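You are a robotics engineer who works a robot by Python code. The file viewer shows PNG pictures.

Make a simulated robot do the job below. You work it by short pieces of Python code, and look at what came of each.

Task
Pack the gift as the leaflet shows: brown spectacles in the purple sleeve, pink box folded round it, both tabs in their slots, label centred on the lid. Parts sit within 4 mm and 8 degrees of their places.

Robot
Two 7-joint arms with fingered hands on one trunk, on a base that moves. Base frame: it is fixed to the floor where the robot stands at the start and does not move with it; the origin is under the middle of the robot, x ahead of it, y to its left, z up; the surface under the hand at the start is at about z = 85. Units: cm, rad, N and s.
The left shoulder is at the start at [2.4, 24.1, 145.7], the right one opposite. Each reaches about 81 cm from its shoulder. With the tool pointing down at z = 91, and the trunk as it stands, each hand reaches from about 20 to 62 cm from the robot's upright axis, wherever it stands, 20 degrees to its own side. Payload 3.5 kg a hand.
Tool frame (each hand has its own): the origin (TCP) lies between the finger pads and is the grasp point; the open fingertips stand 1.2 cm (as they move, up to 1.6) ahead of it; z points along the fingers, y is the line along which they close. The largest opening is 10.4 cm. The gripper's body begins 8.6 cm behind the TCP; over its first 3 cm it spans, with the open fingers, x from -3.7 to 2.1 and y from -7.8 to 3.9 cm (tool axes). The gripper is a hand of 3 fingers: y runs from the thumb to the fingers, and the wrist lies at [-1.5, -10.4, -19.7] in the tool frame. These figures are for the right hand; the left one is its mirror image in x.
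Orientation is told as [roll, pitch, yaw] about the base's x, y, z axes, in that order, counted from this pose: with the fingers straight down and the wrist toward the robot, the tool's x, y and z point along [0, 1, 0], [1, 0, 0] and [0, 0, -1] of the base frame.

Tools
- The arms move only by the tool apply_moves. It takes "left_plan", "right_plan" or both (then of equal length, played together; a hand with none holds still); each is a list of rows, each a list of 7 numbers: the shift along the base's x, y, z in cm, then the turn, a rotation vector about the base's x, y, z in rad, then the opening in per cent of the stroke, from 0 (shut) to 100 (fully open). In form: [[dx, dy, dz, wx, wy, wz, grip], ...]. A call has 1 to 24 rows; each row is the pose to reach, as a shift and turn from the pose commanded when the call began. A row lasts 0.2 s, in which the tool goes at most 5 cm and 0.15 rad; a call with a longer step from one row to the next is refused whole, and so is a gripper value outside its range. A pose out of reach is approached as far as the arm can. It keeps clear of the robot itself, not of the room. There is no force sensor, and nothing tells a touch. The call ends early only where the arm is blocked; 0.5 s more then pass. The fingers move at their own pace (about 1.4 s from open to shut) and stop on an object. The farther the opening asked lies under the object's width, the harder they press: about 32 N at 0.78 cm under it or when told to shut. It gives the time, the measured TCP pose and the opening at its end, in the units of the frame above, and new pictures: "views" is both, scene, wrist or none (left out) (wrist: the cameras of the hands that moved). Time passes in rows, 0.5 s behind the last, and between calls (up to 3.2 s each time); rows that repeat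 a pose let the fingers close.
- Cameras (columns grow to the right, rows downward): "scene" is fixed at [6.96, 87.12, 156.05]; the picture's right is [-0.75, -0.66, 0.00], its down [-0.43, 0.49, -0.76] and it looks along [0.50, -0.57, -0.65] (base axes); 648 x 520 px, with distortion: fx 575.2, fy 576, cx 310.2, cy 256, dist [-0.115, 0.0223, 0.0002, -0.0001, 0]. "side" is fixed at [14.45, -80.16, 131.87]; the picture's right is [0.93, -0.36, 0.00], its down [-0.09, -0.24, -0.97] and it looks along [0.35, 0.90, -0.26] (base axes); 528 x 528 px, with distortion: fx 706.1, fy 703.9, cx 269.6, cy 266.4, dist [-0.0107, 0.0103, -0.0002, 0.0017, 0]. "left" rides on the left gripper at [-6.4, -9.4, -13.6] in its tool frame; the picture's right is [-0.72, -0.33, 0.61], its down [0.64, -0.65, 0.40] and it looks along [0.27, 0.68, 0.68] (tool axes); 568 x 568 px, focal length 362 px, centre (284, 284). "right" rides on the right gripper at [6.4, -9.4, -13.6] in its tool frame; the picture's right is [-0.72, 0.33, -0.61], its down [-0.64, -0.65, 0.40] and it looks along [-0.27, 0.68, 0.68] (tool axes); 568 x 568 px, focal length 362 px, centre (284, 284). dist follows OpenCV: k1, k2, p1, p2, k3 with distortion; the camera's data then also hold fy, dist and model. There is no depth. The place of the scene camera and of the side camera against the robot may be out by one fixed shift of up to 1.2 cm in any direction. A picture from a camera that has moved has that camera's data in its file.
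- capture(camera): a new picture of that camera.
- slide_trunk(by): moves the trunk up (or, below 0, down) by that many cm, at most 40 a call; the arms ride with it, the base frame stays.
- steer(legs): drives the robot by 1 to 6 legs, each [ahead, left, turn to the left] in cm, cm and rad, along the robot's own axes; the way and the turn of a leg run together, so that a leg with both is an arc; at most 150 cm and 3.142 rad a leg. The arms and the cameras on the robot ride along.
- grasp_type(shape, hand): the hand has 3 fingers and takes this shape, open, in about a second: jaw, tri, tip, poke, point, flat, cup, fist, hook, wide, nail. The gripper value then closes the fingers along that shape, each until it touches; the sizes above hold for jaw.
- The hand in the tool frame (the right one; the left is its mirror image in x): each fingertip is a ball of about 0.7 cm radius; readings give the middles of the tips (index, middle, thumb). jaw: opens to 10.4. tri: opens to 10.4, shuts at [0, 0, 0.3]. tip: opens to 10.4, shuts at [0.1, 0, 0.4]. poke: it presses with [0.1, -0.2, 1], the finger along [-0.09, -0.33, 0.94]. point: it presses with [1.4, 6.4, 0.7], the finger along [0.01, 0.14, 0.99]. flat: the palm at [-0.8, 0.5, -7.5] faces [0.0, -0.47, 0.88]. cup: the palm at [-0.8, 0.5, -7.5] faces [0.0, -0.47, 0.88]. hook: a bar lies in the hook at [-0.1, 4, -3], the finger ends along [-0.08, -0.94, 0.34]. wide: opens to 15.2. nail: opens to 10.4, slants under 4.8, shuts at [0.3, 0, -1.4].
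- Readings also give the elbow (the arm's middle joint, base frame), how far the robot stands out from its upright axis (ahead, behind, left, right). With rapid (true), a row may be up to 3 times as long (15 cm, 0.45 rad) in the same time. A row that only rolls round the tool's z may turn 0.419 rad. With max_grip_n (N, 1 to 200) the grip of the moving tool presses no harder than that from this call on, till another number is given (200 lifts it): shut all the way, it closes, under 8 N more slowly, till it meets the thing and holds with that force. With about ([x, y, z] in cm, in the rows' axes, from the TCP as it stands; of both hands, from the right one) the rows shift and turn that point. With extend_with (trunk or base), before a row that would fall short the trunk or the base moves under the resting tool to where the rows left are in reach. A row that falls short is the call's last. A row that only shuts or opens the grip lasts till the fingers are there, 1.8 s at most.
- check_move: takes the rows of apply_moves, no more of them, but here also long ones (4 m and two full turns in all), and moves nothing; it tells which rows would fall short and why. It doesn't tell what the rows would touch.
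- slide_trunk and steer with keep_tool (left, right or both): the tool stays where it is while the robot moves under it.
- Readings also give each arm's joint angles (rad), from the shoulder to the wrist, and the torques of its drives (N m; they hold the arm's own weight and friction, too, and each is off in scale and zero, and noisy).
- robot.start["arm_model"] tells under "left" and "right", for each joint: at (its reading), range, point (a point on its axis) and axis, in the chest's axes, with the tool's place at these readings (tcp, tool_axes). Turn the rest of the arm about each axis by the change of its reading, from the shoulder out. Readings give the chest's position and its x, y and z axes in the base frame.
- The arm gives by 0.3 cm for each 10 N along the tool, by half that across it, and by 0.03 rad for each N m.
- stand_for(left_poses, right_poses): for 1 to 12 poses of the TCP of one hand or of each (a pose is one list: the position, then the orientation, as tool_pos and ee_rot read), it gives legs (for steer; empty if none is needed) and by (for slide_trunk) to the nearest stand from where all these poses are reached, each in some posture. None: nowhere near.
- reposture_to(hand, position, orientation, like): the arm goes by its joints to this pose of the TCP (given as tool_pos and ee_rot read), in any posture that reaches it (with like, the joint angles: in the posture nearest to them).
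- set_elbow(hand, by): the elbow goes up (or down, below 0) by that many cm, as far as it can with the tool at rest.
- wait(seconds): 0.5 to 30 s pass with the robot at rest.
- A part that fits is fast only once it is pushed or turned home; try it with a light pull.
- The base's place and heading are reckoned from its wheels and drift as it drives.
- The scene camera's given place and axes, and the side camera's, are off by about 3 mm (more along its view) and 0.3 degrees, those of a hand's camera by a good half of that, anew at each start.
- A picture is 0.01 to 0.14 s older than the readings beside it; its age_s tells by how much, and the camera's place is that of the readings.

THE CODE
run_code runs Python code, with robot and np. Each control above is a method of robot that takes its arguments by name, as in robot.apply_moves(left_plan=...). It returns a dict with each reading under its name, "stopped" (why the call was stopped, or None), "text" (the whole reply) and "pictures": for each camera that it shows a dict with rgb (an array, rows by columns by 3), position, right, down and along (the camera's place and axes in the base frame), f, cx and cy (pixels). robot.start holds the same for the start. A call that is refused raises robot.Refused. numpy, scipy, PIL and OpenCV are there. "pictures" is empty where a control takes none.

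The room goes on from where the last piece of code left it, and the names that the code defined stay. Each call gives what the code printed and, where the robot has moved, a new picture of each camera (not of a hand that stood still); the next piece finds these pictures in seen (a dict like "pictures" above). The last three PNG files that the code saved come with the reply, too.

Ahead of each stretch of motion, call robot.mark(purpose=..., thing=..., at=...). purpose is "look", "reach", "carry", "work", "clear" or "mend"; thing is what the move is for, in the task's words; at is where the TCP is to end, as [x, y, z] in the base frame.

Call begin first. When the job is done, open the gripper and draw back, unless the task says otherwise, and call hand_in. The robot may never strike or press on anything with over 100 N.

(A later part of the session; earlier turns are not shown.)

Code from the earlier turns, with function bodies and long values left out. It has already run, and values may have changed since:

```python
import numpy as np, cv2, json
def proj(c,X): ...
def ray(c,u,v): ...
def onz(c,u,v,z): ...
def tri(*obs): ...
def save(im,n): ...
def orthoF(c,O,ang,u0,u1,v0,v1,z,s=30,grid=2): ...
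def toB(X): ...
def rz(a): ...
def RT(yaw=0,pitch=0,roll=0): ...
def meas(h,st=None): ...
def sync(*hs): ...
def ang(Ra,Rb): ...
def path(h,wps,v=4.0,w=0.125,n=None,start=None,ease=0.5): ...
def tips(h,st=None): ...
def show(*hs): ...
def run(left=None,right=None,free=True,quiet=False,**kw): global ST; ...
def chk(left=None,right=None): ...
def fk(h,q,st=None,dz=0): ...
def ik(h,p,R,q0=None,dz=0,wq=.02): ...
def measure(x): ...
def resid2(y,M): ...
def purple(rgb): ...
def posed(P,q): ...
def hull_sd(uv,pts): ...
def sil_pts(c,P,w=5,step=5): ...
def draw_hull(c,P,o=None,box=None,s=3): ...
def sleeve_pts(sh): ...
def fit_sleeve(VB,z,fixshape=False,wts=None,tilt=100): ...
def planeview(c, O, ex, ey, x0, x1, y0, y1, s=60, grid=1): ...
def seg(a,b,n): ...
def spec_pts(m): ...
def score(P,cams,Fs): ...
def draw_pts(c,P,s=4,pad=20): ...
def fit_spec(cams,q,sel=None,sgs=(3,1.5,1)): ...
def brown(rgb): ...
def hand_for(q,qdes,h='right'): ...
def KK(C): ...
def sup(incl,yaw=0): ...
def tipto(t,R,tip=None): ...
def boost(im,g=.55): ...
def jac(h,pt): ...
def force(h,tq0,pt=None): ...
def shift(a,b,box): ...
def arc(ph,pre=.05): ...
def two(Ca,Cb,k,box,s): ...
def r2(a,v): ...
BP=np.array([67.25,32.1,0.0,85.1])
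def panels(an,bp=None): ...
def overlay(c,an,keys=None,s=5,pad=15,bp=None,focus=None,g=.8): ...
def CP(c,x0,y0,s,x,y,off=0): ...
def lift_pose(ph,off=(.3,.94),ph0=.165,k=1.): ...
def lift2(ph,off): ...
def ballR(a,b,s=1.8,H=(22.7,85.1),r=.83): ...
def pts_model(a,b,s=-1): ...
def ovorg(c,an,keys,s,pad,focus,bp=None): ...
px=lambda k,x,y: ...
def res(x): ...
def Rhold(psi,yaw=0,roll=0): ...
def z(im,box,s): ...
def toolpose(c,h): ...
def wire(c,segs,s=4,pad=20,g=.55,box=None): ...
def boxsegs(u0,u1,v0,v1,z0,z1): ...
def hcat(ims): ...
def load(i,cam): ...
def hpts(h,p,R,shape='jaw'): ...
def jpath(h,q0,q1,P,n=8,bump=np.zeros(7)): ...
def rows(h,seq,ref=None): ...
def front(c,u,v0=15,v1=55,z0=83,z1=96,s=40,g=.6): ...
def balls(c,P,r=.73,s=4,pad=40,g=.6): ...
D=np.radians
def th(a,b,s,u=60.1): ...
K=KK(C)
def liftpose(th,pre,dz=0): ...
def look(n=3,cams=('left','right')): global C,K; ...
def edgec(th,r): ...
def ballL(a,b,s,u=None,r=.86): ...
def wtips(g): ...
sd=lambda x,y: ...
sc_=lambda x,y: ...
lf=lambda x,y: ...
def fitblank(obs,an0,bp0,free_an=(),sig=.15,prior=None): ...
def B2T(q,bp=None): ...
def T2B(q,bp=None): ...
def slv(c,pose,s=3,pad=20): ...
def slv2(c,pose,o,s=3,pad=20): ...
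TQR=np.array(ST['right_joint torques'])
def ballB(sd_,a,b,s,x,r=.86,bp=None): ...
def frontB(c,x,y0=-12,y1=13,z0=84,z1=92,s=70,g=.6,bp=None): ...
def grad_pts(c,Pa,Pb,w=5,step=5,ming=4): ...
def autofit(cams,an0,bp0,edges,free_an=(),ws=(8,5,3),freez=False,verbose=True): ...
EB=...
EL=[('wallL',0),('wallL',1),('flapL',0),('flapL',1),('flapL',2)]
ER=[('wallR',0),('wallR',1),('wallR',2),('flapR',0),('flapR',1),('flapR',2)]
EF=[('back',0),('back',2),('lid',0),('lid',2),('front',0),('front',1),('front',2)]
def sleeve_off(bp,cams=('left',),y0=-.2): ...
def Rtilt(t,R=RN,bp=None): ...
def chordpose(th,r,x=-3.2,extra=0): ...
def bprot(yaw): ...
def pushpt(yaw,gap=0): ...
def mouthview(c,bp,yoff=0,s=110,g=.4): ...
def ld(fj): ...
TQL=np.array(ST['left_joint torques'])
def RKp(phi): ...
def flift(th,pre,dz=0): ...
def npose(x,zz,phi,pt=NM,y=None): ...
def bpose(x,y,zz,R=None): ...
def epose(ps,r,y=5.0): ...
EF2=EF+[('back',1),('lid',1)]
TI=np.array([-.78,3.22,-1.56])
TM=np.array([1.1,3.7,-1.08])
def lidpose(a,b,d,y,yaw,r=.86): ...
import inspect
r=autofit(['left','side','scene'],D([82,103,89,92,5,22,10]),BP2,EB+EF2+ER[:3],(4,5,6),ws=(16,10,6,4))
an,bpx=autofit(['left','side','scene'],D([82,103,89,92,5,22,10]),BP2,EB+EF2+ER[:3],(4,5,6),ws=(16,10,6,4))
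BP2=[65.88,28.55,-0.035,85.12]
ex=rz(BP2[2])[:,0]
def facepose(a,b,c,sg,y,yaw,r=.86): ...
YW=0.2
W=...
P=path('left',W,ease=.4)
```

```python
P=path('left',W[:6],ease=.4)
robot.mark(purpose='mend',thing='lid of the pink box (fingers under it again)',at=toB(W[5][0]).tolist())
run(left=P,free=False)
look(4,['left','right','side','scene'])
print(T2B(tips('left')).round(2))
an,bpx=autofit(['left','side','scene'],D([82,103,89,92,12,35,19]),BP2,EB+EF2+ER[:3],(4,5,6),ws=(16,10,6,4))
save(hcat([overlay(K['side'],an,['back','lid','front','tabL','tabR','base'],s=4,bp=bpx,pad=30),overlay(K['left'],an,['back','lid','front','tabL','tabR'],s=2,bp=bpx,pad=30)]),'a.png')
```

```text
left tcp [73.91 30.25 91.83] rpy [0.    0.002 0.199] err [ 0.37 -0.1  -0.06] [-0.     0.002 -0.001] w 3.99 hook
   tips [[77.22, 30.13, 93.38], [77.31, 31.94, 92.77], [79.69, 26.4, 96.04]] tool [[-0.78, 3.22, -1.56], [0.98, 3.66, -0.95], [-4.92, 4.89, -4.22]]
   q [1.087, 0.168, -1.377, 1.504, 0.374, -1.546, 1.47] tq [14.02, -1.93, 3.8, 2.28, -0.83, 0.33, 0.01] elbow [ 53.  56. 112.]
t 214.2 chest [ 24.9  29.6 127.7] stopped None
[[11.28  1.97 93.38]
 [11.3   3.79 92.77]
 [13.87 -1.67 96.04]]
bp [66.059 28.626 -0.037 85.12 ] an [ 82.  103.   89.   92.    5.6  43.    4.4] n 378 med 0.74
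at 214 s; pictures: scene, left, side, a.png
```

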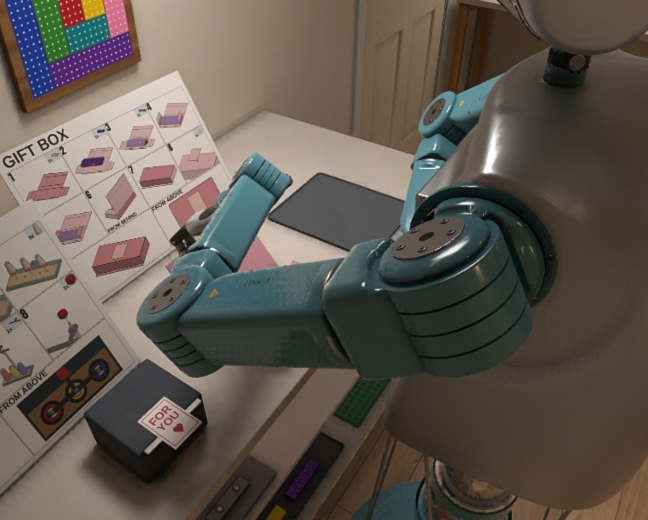

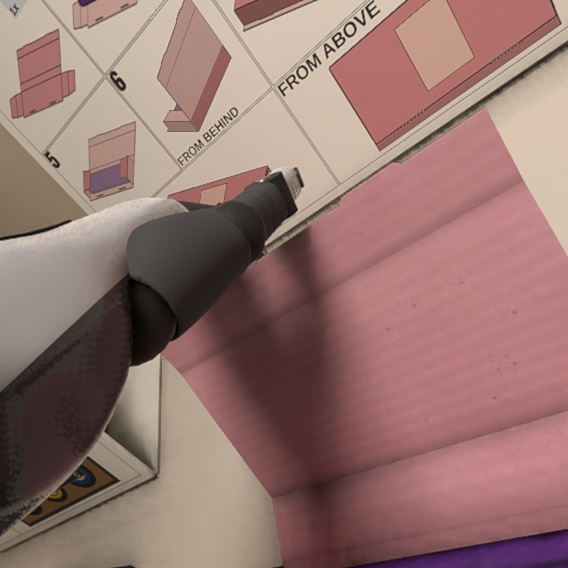

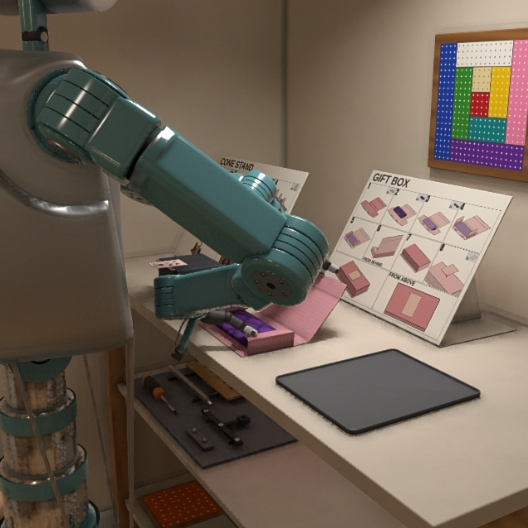

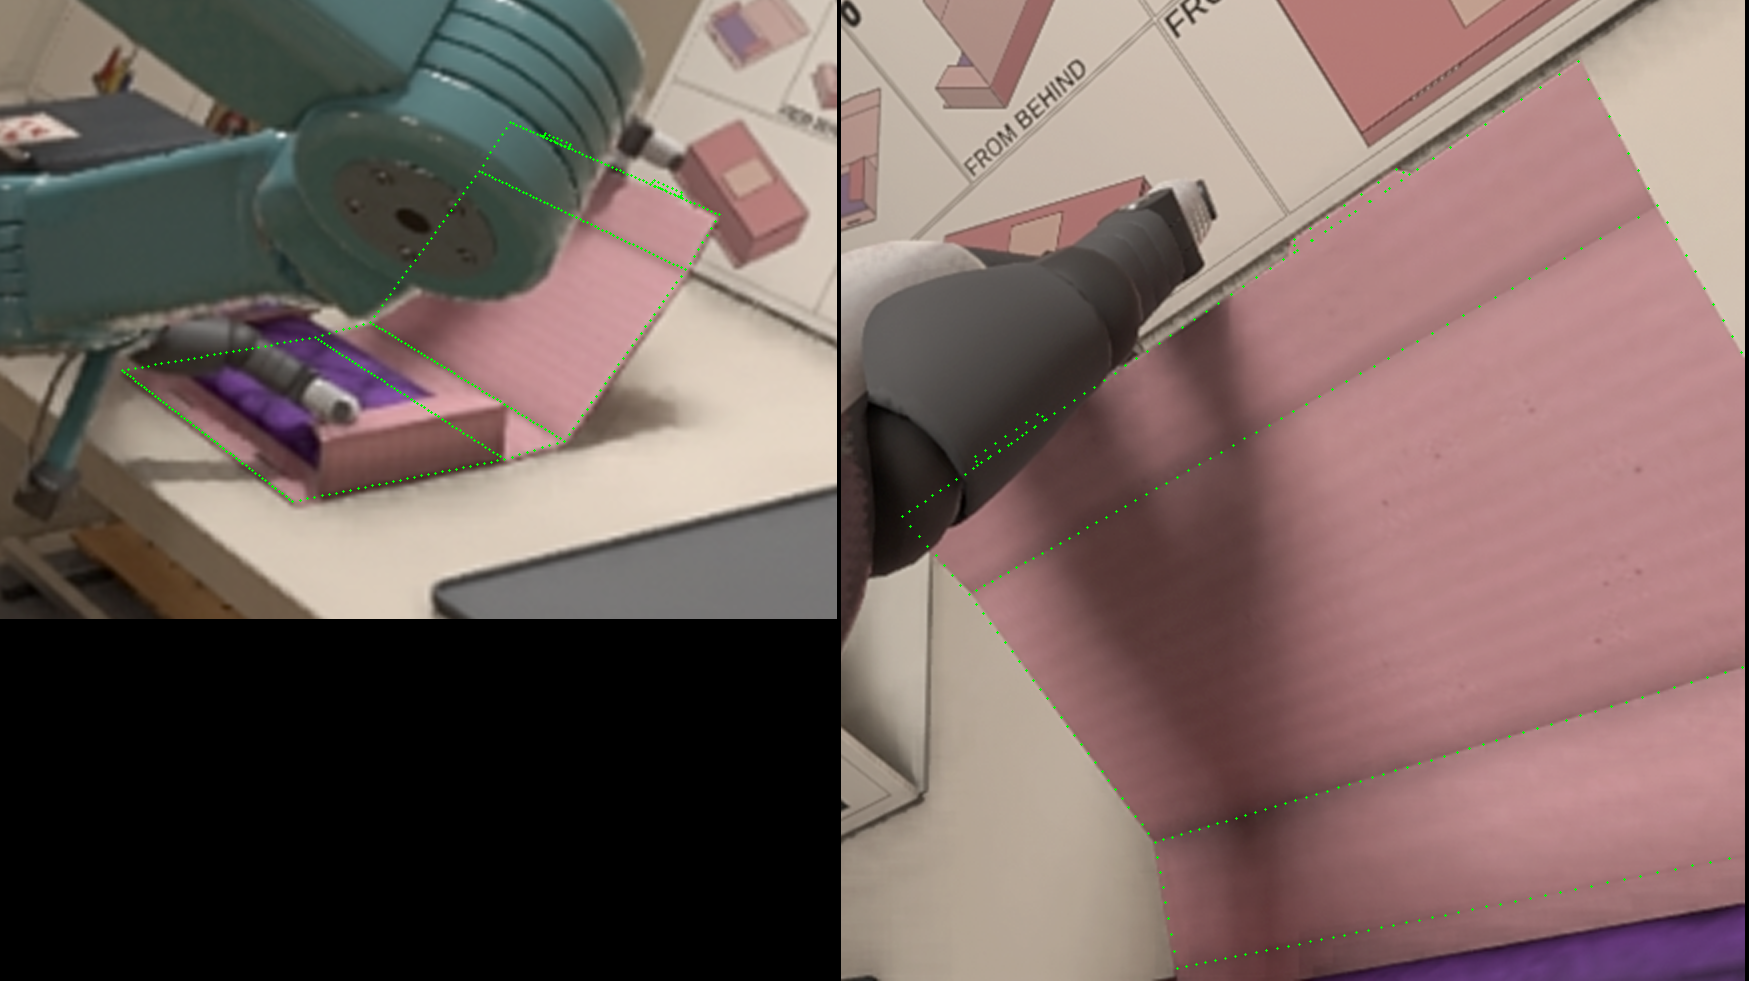

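```python
c=K['side']
print(proj(c,tips('left')).round(1), proj(K['left'],tips('left')).round(1))
save(z(c['rgb'],(305,245,365,305),14),'a.png')
def gridim(im,box,s,step=20):
    o=z(im,box,s); x0,y0,x1,y1=box
    for x in range(int(np.ceil(x0/step)*step),x1,step):
        cv2.putText(o,str(x),(int((x-x0+.5)*s)-12,12),0,.45,(0,255,0),1)
        for y in range(int(np.ceil(y0/step)*step),y1,step): cv2.drawMarker(o,(int((x-x0+.5)*s),int((y-y0+.5)*s)),(0,255,0),cv2.MARKER_CROSS,5,1)
    for y in range(int(np.ceil(y0/step)*step),y1,step): cv2.putText(o,str(y),(2,int((y-y0+.5)*s)+4),0,.45,(0,255,0),1)
    return o
save(gridim(K['left']['rgb'],(60,140,340,400),4),'b.png')
```

```text
[[313.1 277.8]
 [308.4 278.5]
 [334.5 267.5]] [[267.5 286.9]
 [249.5 306.9]
 [282.8 182.8]]
at 214 s; pictures: a.png, b.png
```

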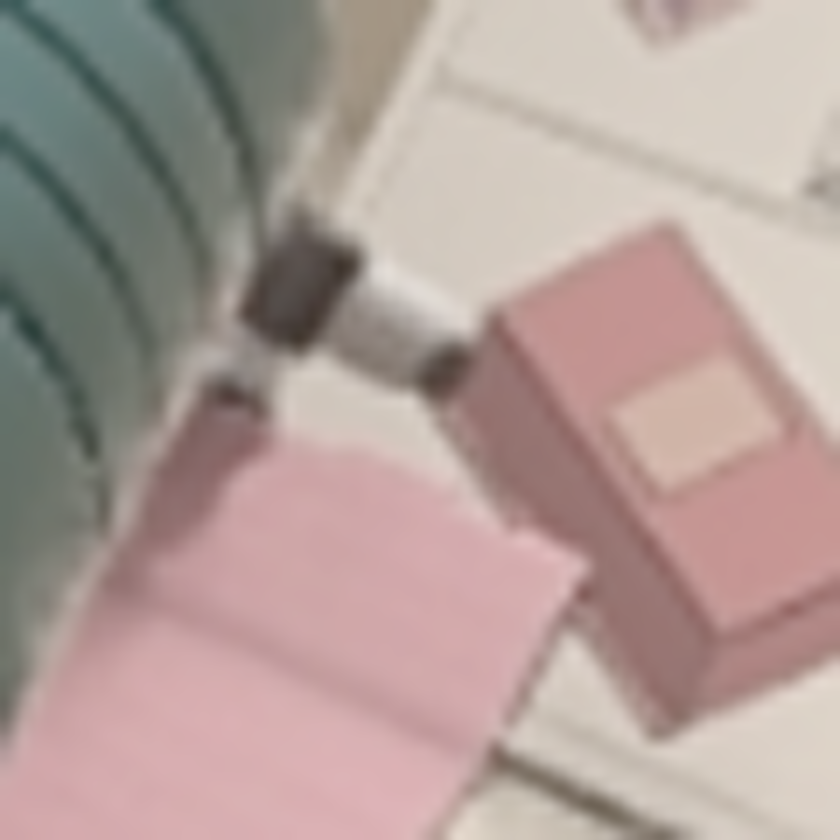

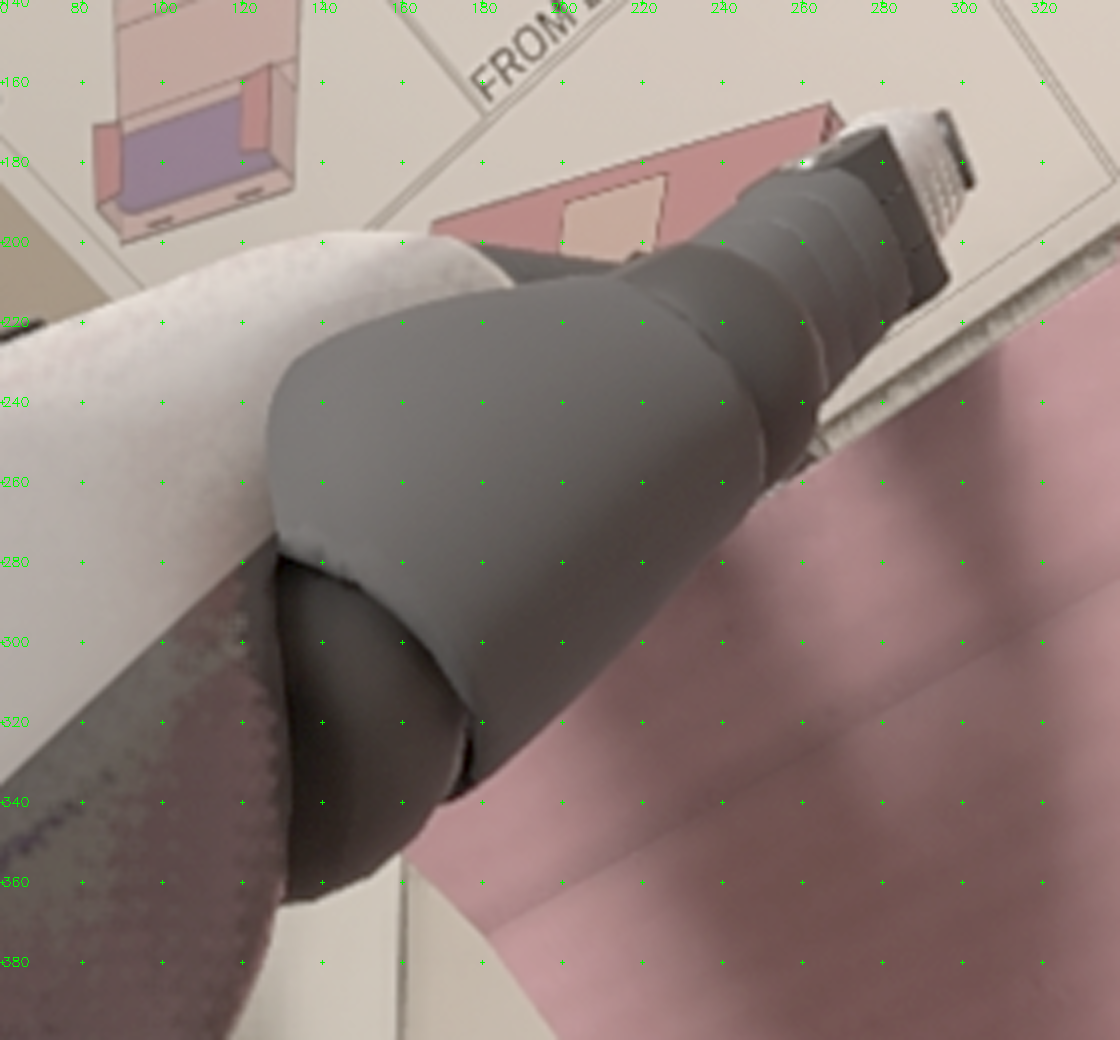

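```python
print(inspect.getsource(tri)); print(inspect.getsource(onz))
look(6,['left','side'])
save(hcat([gridim(K['left']['rgb'],(440,90,568,270),5,10),gridim(K['side']['rgb'],(280,260,360,355),10,10)]),'a.png')
save(gridim(K['left']['rgb'],(140,300,330,568),4,20),'b.png')
p,R=meas('left')
for nm,a,b in(('tip',(283,183),(334.5,269)),('ip',(271,201),(326.3,265.0))):
    q=tri([K['left'],K['side']],[a,b]); print(nm,q)
```

```text
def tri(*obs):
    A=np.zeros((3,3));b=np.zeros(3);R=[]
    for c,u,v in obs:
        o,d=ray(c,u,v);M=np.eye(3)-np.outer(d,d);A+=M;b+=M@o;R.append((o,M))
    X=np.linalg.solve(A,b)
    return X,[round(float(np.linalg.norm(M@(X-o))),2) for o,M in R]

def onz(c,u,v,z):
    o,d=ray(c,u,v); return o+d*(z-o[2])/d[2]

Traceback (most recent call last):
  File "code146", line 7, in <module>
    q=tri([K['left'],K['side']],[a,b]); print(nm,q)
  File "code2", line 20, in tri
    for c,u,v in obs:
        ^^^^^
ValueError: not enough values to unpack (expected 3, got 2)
at 214 s; pictures: a.png, b.png
```

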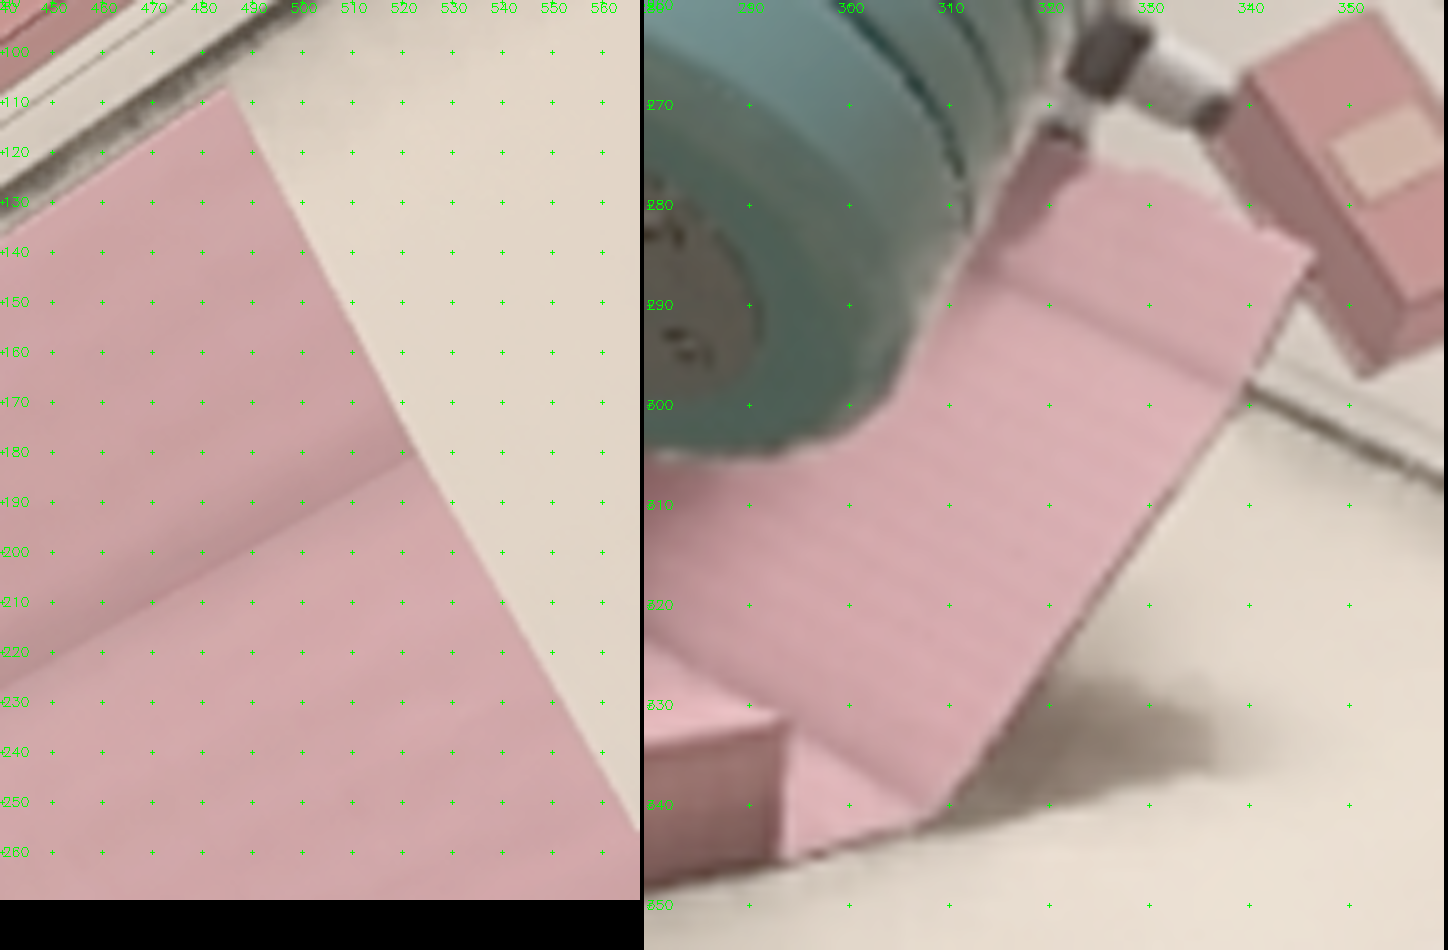

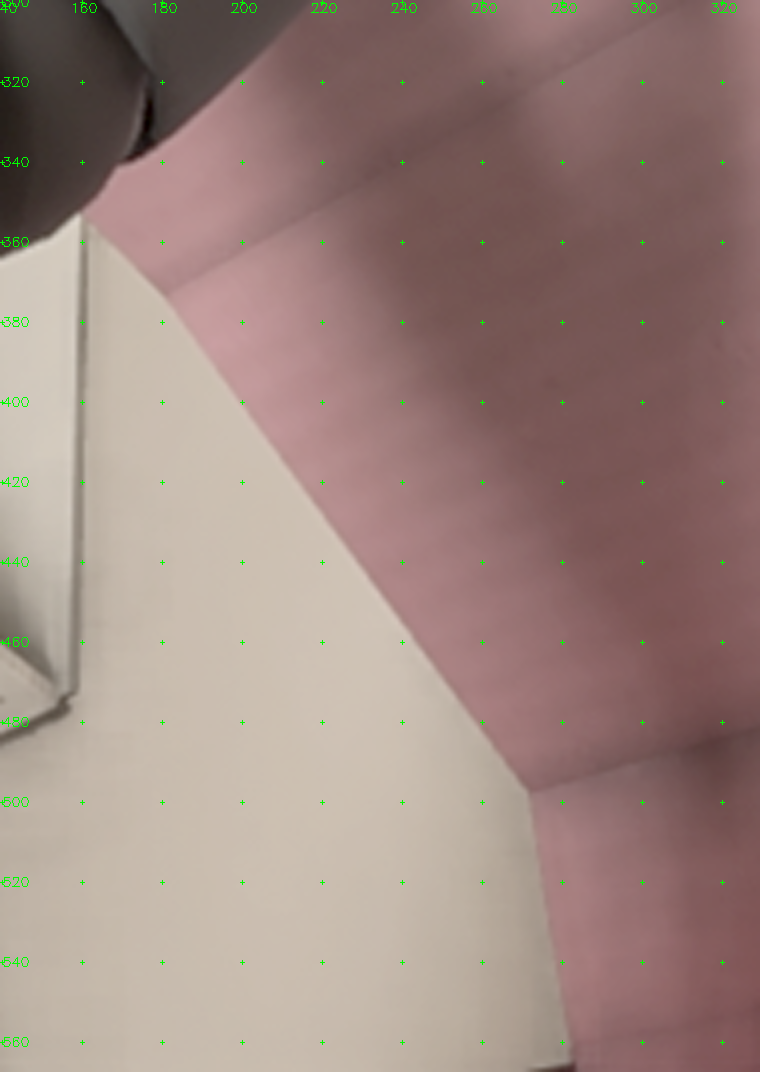

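```python
cl,cs=K['left'],K['side']
p,R=meas('left')
for nm,a,b in(('tip',(283,183),(334.5,269)),('ip',(271,201),(326.0,265.3)),('edgeR',(485.5,106),(346.7,284.7)),('creaseR',(522.5,180.5),(339.3,299))):
    q,e=tri((cl,*a),(cs,*b)); print(nm,T2B(q).round(2),e,'tool',((q-p)@R).round(2))
def ony(c,u,v,y):
    o,d=ray(c,u,v); o=T2B(o); d=d@rz(BP2[2]); return o+d*(y-o[1])/d[1]
for nm,uv,y in(('edgeR',(485.5,106),-9.6),('creaseR',(522.5,180.5),-9.6),('creaseL',(180.5,374),9.6),('backL',(271.5,497.5),9.6),('baseL',(282.5,565),9.6)): print('L',nm,ony(cl,*uv,y).round(2))
for nm,uv,y in(('edgeR',(346.7,284.7),-9.6),('creaseR',(339.3,299),-9.6),('backR',(308.3,341.3),-9.6),('baseR',(293.5,345.5),-9.6)): print('S',nm,ony(cs,*uv,y).round(2))
print(T2B(tips('left')).round(2))
```

```text
tip [14.02 -1.57 95.79] [0.11, 0.11] tool [-4.87  5.05 -3.97]
ip [12.24 -1.25 96.68] [0.1, 0.1] tool [-4.14  3.39 -4.86]
edgeR [11.44 -9.57 95.03] [0.1, 0.1] tool [-12.05   0.7   -3.2 ]
creaseR [ 9.86 -9.54 92.43] [0.03, 0.03] tool [-11.65  -0.83  -0.6 ]
L edgeR [11.55 -9.6  95.06]
L creaseR [10.04 -9.6  92.23]
L creaseL [ 9.74  9.6  92.66]
L backL [ 3.37  9.6  85.63]
L baseL [ 0.03  9.6  85.37]
S edgeR [11.35 -9.6  94.97]
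S creaseR [ 9.8  -9.6  92.44]
S backR [ 3.25 -9.6  85.32]
S baseR [ 0.13 -9.6  85.08]
[[11.28  1.97 93.38]
 [11.3   3.79 92.77]
 [13.87 -1.67 96.04]]
at 214 s; pictures: none, as the robot has not moved
```

```python
W=[(*facepose(*q,4,YW),None,v) for q,v in(((18,52,14,9.9),1.3),((29,61,14,8.9),1.4),((42,70,13,7.6),1.4),((51,74,13,6.1),1.2),((58,75,13,5.2),1.0),((72,66,13,5.2),.8),((84,58,13,5.3),.7))]
for w in W: print((T2B(w[0]+w[1]@TM)).round(2),(T2B(w[0]+w[1]@TI)).round(2))
P=path('left',W,ease=.4); print(len(P)); chk(left=P)
robot.mark(purpose='work',thing='fold back wall and lid of the pink box',at=toB(W[-1][0]).tolist())
run(left=P,free=False)
look(4,['left','right','side','scene'])
print(T2B(tips('left')).round(2))
an,bpx=autofit(['left','side','right'],D([82,103,89,92,80,62,13]),BP2,EB[:3]+EF2+ER[:3],(4,5,6),ws=(16,10,6,4))
save(hcat([overlay(K['side'],an,['back','lid','front','tabL','tabR','base'],s=5,bp=bpx,pad=30),overlay(K['left'],an,['back','lid','front','tabL','tabR'],s=2,bp=bpx,pad=30)]),'a.png')
save(cv2.resize(boost(K['right']['rgb'],.6),None,fx=1.8,fy=1.8,interpolation=cv2.INTER_CUBIC),'b.png')
```

```text
[ 7.28  4.   95.3 ] [ 7.25  2.06 95.78]
[ 3.66  4.   95.54] [ 3.63  2.06 96.02]
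[ 0.31  4.   94.59] [ 0.28  2.06 95.07]
[-0.8   4.   93.05] [-0.83  2.06 93.53]
[-1.24  4.   92.18] [-1.27  2.06 92.66]
[-2.31  4.   92.23] [-2.34  2.06 92.71]
[-3.32  4.   92.19] [-3.34  2.06 92.67]
16
every row is in reach
left fingertips at the last pose, as now bent (base frame): [[57.6, 39.7, 92.6], [57.3, 41.5, 92.0], [60.5, 36.4, 95.2]]
left tcp [59.57 30.8  91.12] rpy [-0.001  0.002  0.199] err [ 0.27 -0.05  0.01] [-0.001  0.002 -0.001] w 3.97 hook
   tips [[62.89, 30.68, 92.67], [62.93, 32.52, 92.13], [65.35, 26.95, 95.34]] tool [[-0.78, 3.22, -1.56], [1.02, 3.63, -1.02], [-4.92, 4.89, -4.22]]
   q [0.929, 0.248, -1.504, 2.0, 0.236, -1.881, 1.714] tq [9.89, -1.06, 3.16, 2.95, -0.67, -0.16, 0.05] elbow [ 50.  58. 108.]
t 217.7 chest [ 25.   29.5 127.7] stopped None
[[-3.07  2.02 92.67]
 [-3.09  3.87 92.13]
 [-0.48 -1.61 95.34]]
bp [65.932 28.683 -0.031 85.119] an [ 82.  103.   89.   92.   73.1  72.7  11.4] n 465 med 1.16
at 218 s; pictures: scene, left, side, a.png, b.png
```

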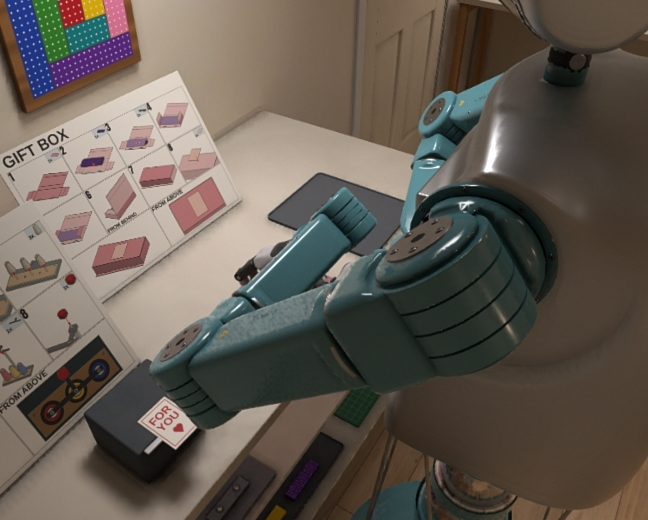

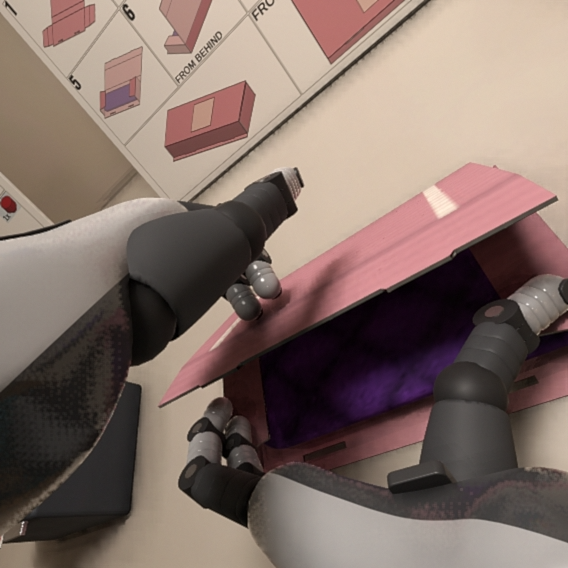

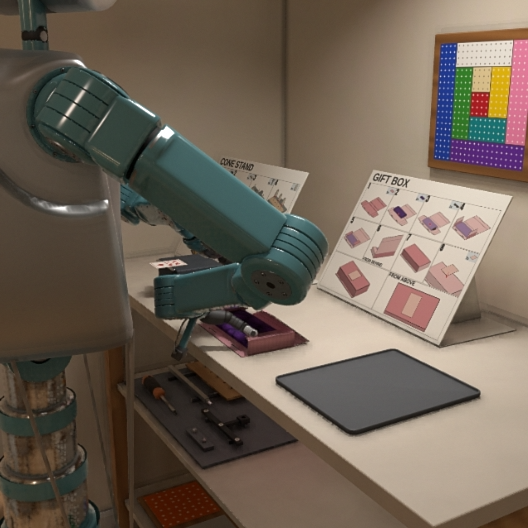

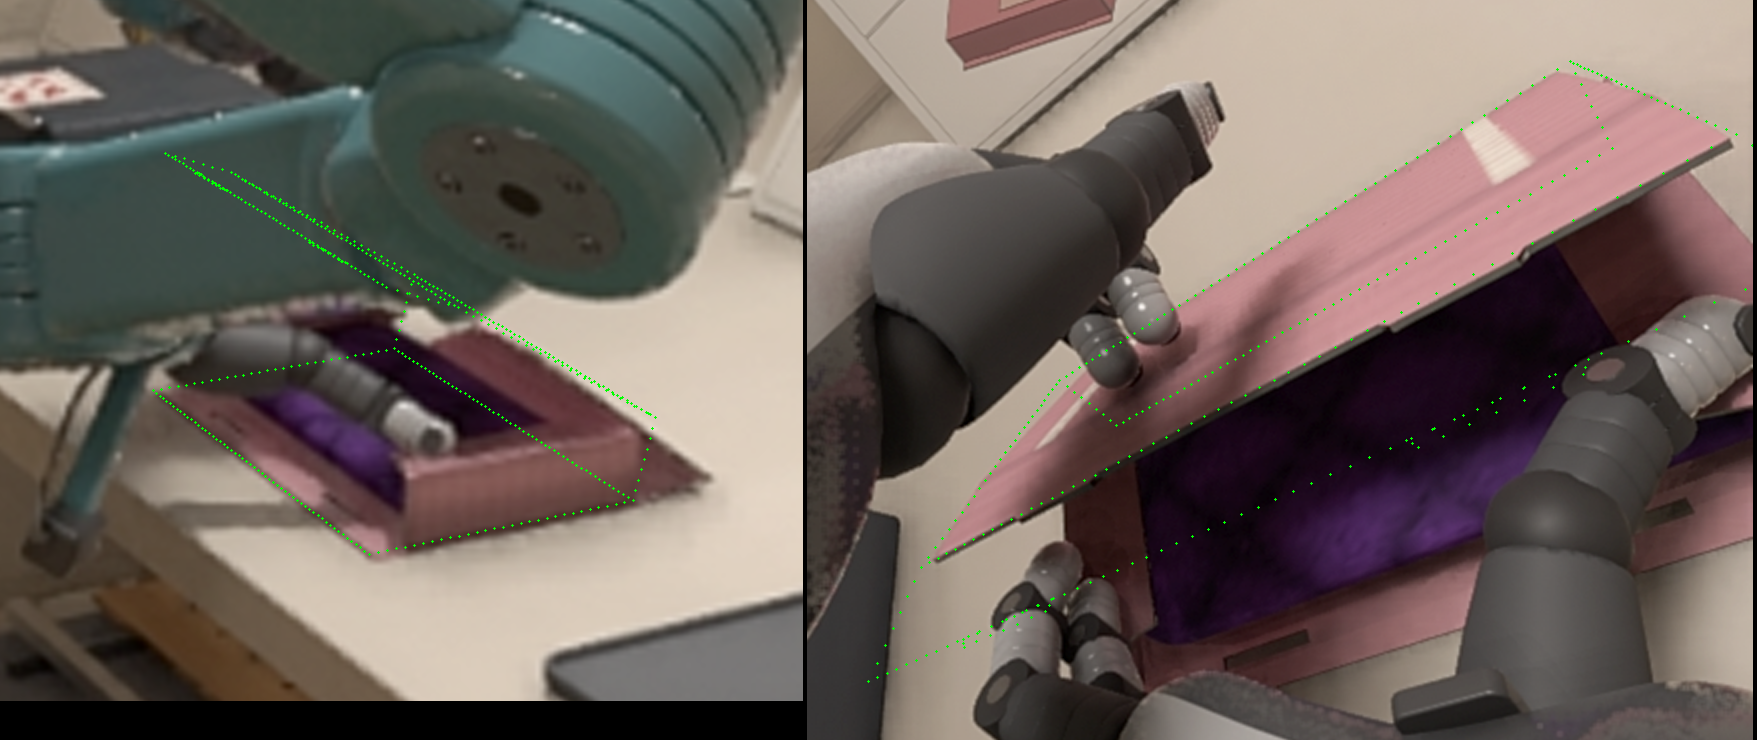

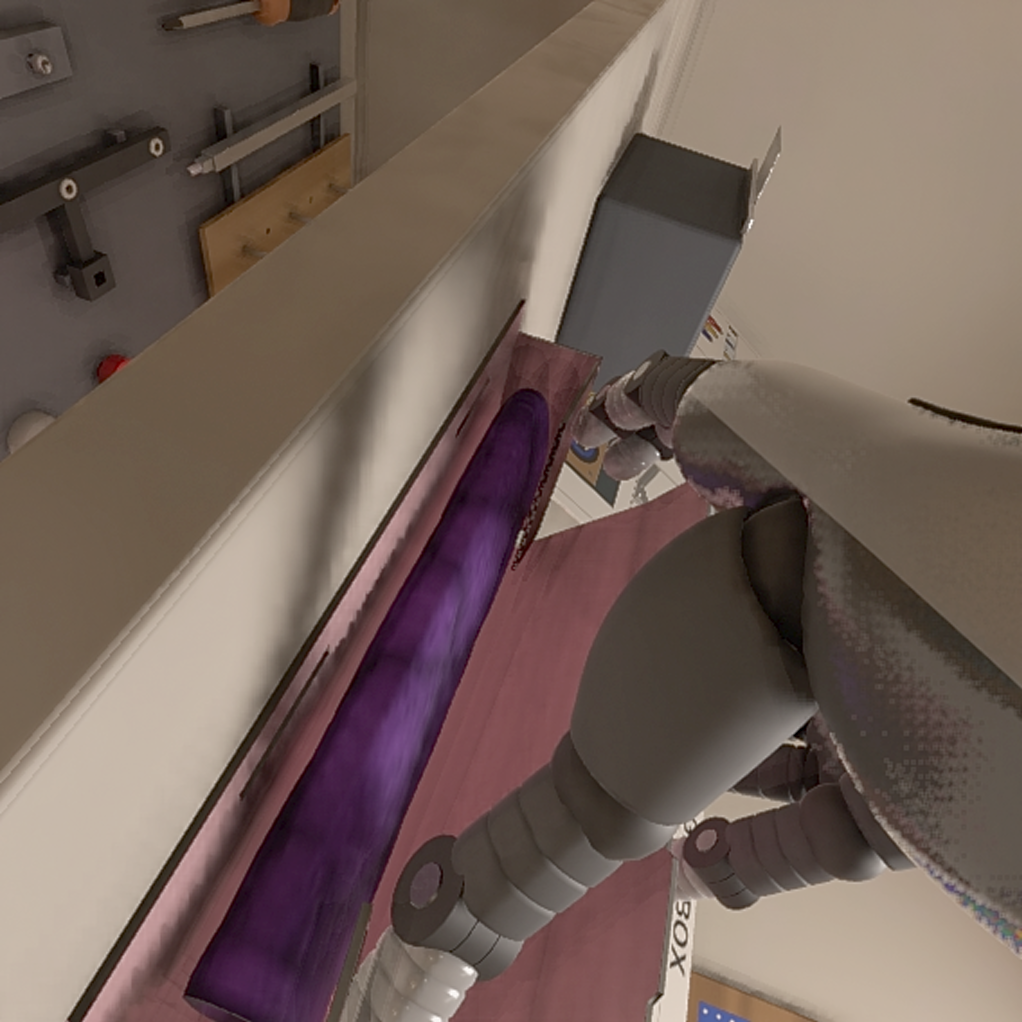

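```python
an,bpx=autofit(['left','side'],D([82,103,89,92,10,126,13]),BP2,EB[:3]+[('back',0),('back',1),('lid',0),('lid',2),('front',0),('front',1),('front',2)]+ER[:3],(4,5,6),ws=(16,10,6,4))
save(hcat([overlay(K['side'],an,['back','lid','front','tabL','tabR','base'],s=5,bp=bpx,pad=30),overlay(K['left'],an,['back','lid','front','tabL','tabR'],s=2,bp=bpx,pad=30)]),'a.png')
am=robot.start['arm_model']['left']
print({k:v for k,v in am.items() if k!='joints'} if isinstance(am,dict) else am)
try: print([j['range'] for j in am['joints']])
except Exception as e: print(e)
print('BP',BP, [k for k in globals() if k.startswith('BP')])
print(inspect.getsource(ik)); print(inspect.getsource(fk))
show('right'); print(TQL,TQR)
```

```text
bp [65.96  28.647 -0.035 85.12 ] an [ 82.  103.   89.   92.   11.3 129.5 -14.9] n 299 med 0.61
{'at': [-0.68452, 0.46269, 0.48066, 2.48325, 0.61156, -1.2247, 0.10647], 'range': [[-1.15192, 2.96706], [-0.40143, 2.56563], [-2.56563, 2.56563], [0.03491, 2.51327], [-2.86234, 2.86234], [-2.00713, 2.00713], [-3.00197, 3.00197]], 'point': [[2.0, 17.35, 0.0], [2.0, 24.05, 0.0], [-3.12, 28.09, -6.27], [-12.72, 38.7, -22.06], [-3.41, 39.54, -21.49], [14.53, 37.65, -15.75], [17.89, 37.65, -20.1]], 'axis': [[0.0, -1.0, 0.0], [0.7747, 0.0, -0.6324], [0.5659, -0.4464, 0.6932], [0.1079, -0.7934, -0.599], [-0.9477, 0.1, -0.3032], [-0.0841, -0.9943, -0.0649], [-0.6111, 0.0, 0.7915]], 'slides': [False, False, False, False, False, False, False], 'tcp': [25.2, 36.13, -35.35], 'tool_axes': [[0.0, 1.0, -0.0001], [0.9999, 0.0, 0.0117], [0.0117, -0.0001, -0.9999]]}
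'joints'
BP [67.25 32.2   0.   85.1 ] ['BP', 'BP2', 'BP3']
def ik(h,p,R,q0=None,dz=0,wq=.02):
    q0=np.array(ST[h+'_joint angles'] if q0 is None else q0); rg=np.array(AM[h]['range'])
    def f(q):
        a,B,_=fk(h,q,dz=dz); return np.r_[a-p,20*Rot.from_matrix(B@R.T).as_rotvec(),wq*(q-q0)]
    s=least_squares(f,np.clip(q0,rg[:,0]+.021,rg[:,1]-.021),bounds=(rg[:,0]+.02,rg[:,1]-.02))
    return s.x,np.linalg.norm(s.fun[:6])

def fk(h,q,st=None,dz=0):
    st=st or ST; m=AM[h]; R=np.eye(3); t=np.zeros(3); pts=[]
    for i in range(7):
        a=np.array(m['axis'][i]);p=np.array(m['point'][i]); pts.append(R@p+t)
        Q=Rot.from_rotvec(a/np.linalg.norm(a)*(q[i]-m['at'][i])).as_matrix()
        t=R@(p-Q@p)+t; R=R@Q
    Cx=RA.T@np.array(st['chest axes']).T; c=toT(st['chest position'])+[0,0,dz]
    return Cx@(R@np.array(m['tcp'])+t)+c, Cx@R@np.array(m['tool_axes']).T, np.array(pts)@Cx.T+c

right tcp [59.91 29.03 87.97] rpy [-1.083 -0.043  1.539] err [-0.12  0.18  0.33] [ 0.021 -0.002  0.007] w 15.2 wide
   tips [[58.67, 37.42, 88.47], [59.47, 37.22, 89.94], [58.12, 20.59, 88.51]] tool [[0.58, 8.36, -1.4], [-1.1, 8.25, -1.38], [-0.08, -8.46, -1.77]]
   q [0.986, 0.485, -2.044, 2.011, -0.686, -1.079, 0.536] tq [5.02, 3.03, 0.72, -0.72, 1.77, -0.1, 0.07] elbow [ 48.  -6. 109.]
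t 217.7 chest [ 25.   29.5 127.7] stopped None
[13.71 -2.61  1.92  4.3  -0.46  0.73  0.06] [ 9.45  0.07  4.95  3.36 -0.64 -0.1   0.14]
at 218 s; pictures: a.png
```

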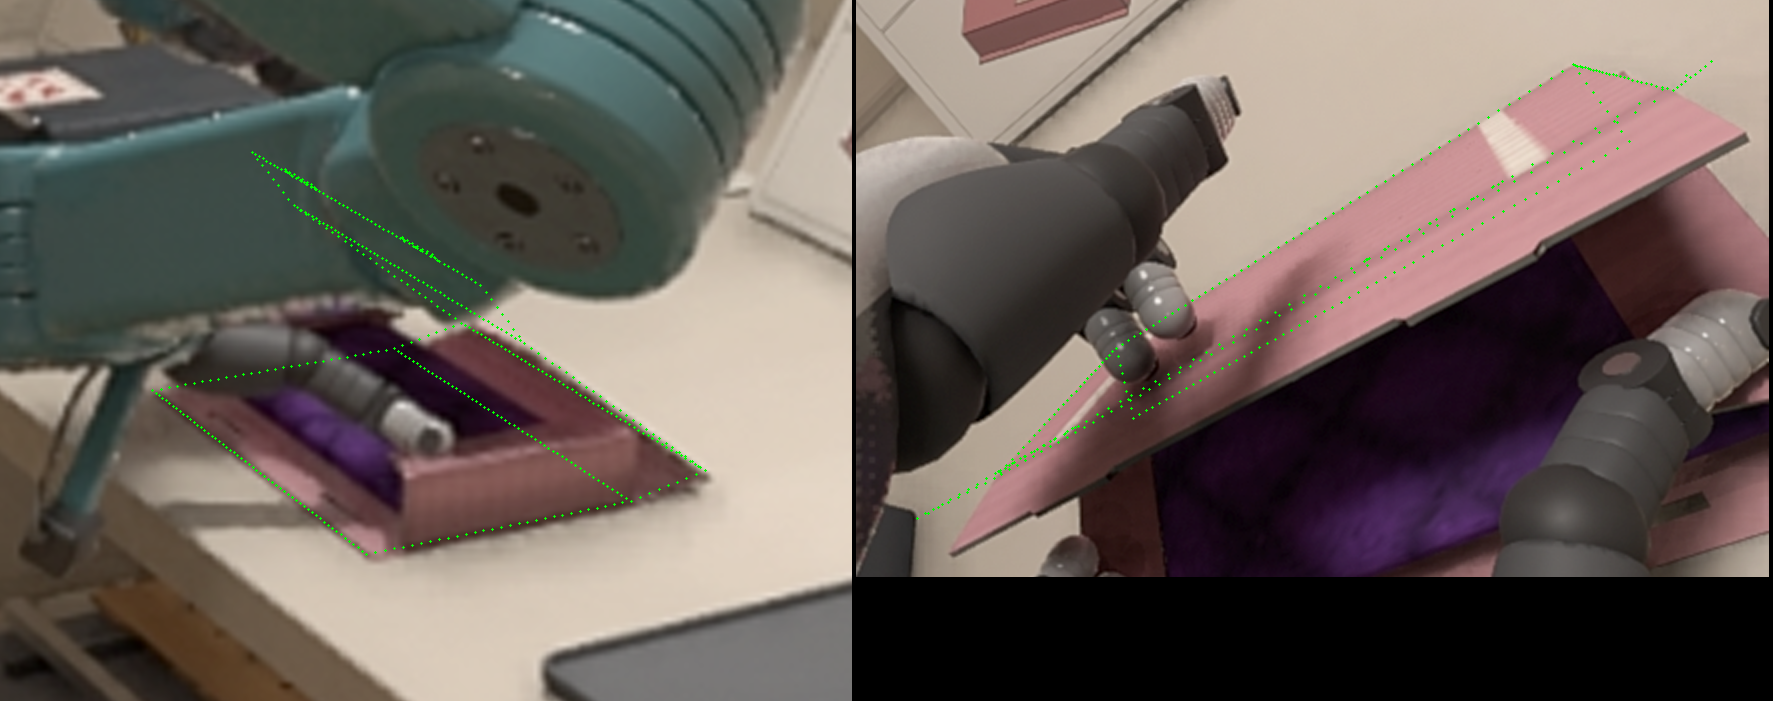

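```python
cl=K['left']
for nm,uv,y in(('edgeR',(557,198),-9.6),('creaseR',(497,167),-9.6),('edgeL',(160,405),9.6)): print('L',nm,ony(cl,*uv,y).round(2))
YB=BP2[2]
def jt(g): # left jaw tips: index, middle, thumb
    return np.array([[-.6,.7+5.2*g,.35],[1.1,.7+5.2*g,.4],[0,-.8-5.2*g,.25]])
RP=RT(YB,D(38))
W=[(*bpose(-2.0,4,93.1),None,1.2),(*bpose(0.0,4,94.3),None,1.6),(*bpose(3.15,4,95.0),None,1.8),(*bpose(6.5,3.5,95.3,RT(.15,D(4))),None,2.2),(B2T([11.5,1,93.2]),RP,None,3)]
P=path('left',W,ease=.4); print(len(P)); chk(left=P)
for q,pp in(((11.5,1,93.2),38),((0.3,0,88.8),38),((-3.2,0,90.5),36),((0,0,88.5),55),((0,0,88.3),42)):
    qq,e=ik('left',B2T(q),RT(YB,D(pp))); print(q,pp,qq.round(2),round(e,3),fk('left',qq)[2][[3,5]].round(0).tolist())
```

```text
L edgeR [-6.52 -9.6  92.72]
L creaseR [-1.45 -9.6  89.48]
L edgeL [-6.77  9.6  93.19]
13
left hand would fall short: row 13 (row 13: the arm is stretched; short by 1.0 cm and 0.07 rad; the last pose is in reach with the trunk moved by -20.0 cm; with extend_with the robot looks for a place from which the rows are in reach)
left fingertips at the last pose, as now bent (base frame): [[76.0, 40.0, 92.3], [75.7, 41.8, 91.6], [79.3, 36.2, 93.3]]
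(11.5, 1, 93.2) 38 [ 1.39 -0.3  -1.25  0.2   1.14 -1.37  0.47] 1.315 [[54.0, 42.0, 121.0], [80.0, 31.0, 115.0]]
(0.3, 0, 88.8) 38 [ 1.03  0.02 -1.13  1.14  0.85 -1.65  0.92] 0.0 [[52.0, 52.0, 111.0], [70.0, 30.0, 111.0]]
(-3.2, 0, 90.5) 36 [ 0.99  0.11 -1.16  1.42  0.85 -1.73  1.08] 0.0 [[52.0, 54.0, 110.0], [66.0, 30.0, 113.0]]
(0, 0, 88.5) 55 [ 1.14 -0.24 -0.97  0.46  0.9  -1.67  0.58] 0.0 [[53.0, 44.0, 115.0], [76.0, 30.0, 108.0]]
(0, 0, 88.3) 42 [ 1.03 -0.02 -1.1   1.04  0.87 -1.66  0.86] 0.0 [[52.0, 50.0, 111.0], [71.0, 30.0, 110.0]]
at 218 s; pictures: scene, side
```

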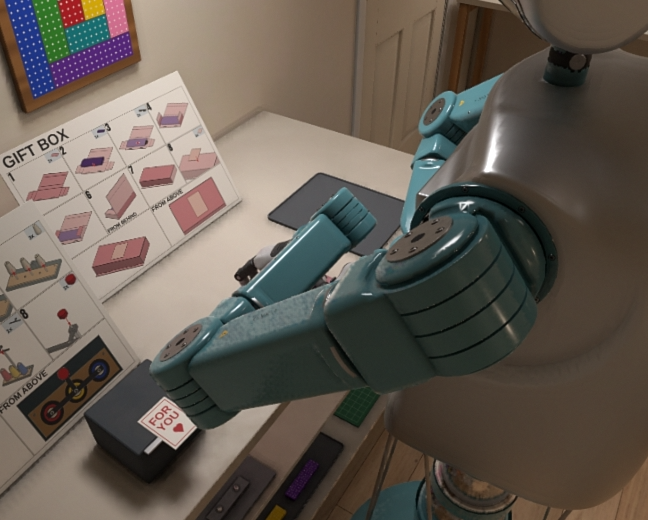

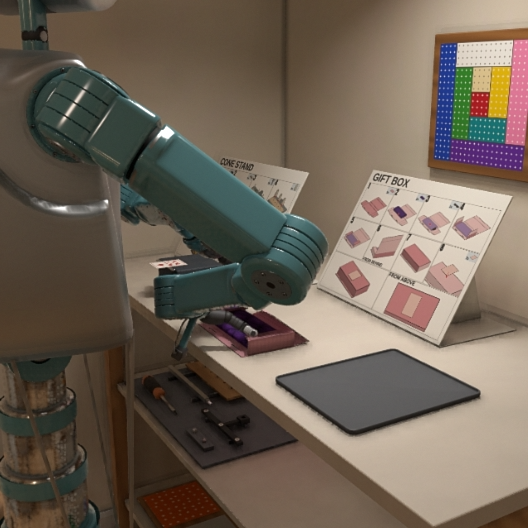

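```python
W=[(*bpose(-2.0,4,93.1),None,1.2),(*bpose(0.0,4,94.3),None,1.6),(*bpose(3.15,4,95.0),None,1.8),(*bpose(6.8,3.8,95.3,RT(.14,D(3))),None,2.2),(B2T([11.5,2.5,93.2]),RT(YB,D(15)),None,3)]
P=path('left',W,ease=.4); print(len(P)); chk(left=P)
robot.mark(purpose='mend',thing='back wall of the pink box (let the lid up to grip anew)',at=toB(W[-1][0]).tolist())
run(left=P)
look(4,['left','right','side','scene'])
print(T2B(tips('left')).round(2))
save(hcat([z(K['side']['rgb'],(200,250,360,370),6),cv2.resize(boost(K['left']['rgb'],.7),None,fx=1.3,fy=1.3)]),'a.png')
save(cv2.resize(boost(K['right']['rgb'],.6),None,fx=1.5,fy=1.5,interpolation=cv2.INTER_CUBIC),'b.png')
```

```text
11
every row is in reach
left fingertips at the last pose, as now bent (base frame): [[75.9, 41.5, 93.7], [75.8, 43.4, 93.1], [78.6, 37.7, 95.8]]
left tcp [77.44 30.68 93.33] rpy [-0.001  0.27  -0.035] err [-0.02  0.04  0.13] [-0.001  0.008  0.   ] w 3.97 hook
   tips [[80.93, 29.78, 93.98], [81.34, 31.57, 93.27], [83.11, 25.56, 96.1]] tool [[-0.78, 3.22, -1.56], [1.02, 3.74, -0.97], [-4.92, 4.89, -4.22]]
   q [1.203, 0.101, -1.246, 1.141, 0.754, -1.389, 0.946] tq [15.31, -0.61, 3.21, 2.37, -0.47, 0.51, 0.04] elbow [ 55.  54. 115.]
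t 220.5 chest [ 25.   29.5 127.7] stopped None
[[15.    1.76 93.98]
 [15.35  3.56 93.27]
 [17.32 -2.38 96.1 ]]
at 220 s; pictures: scene, left, side, a.png, b.png
```

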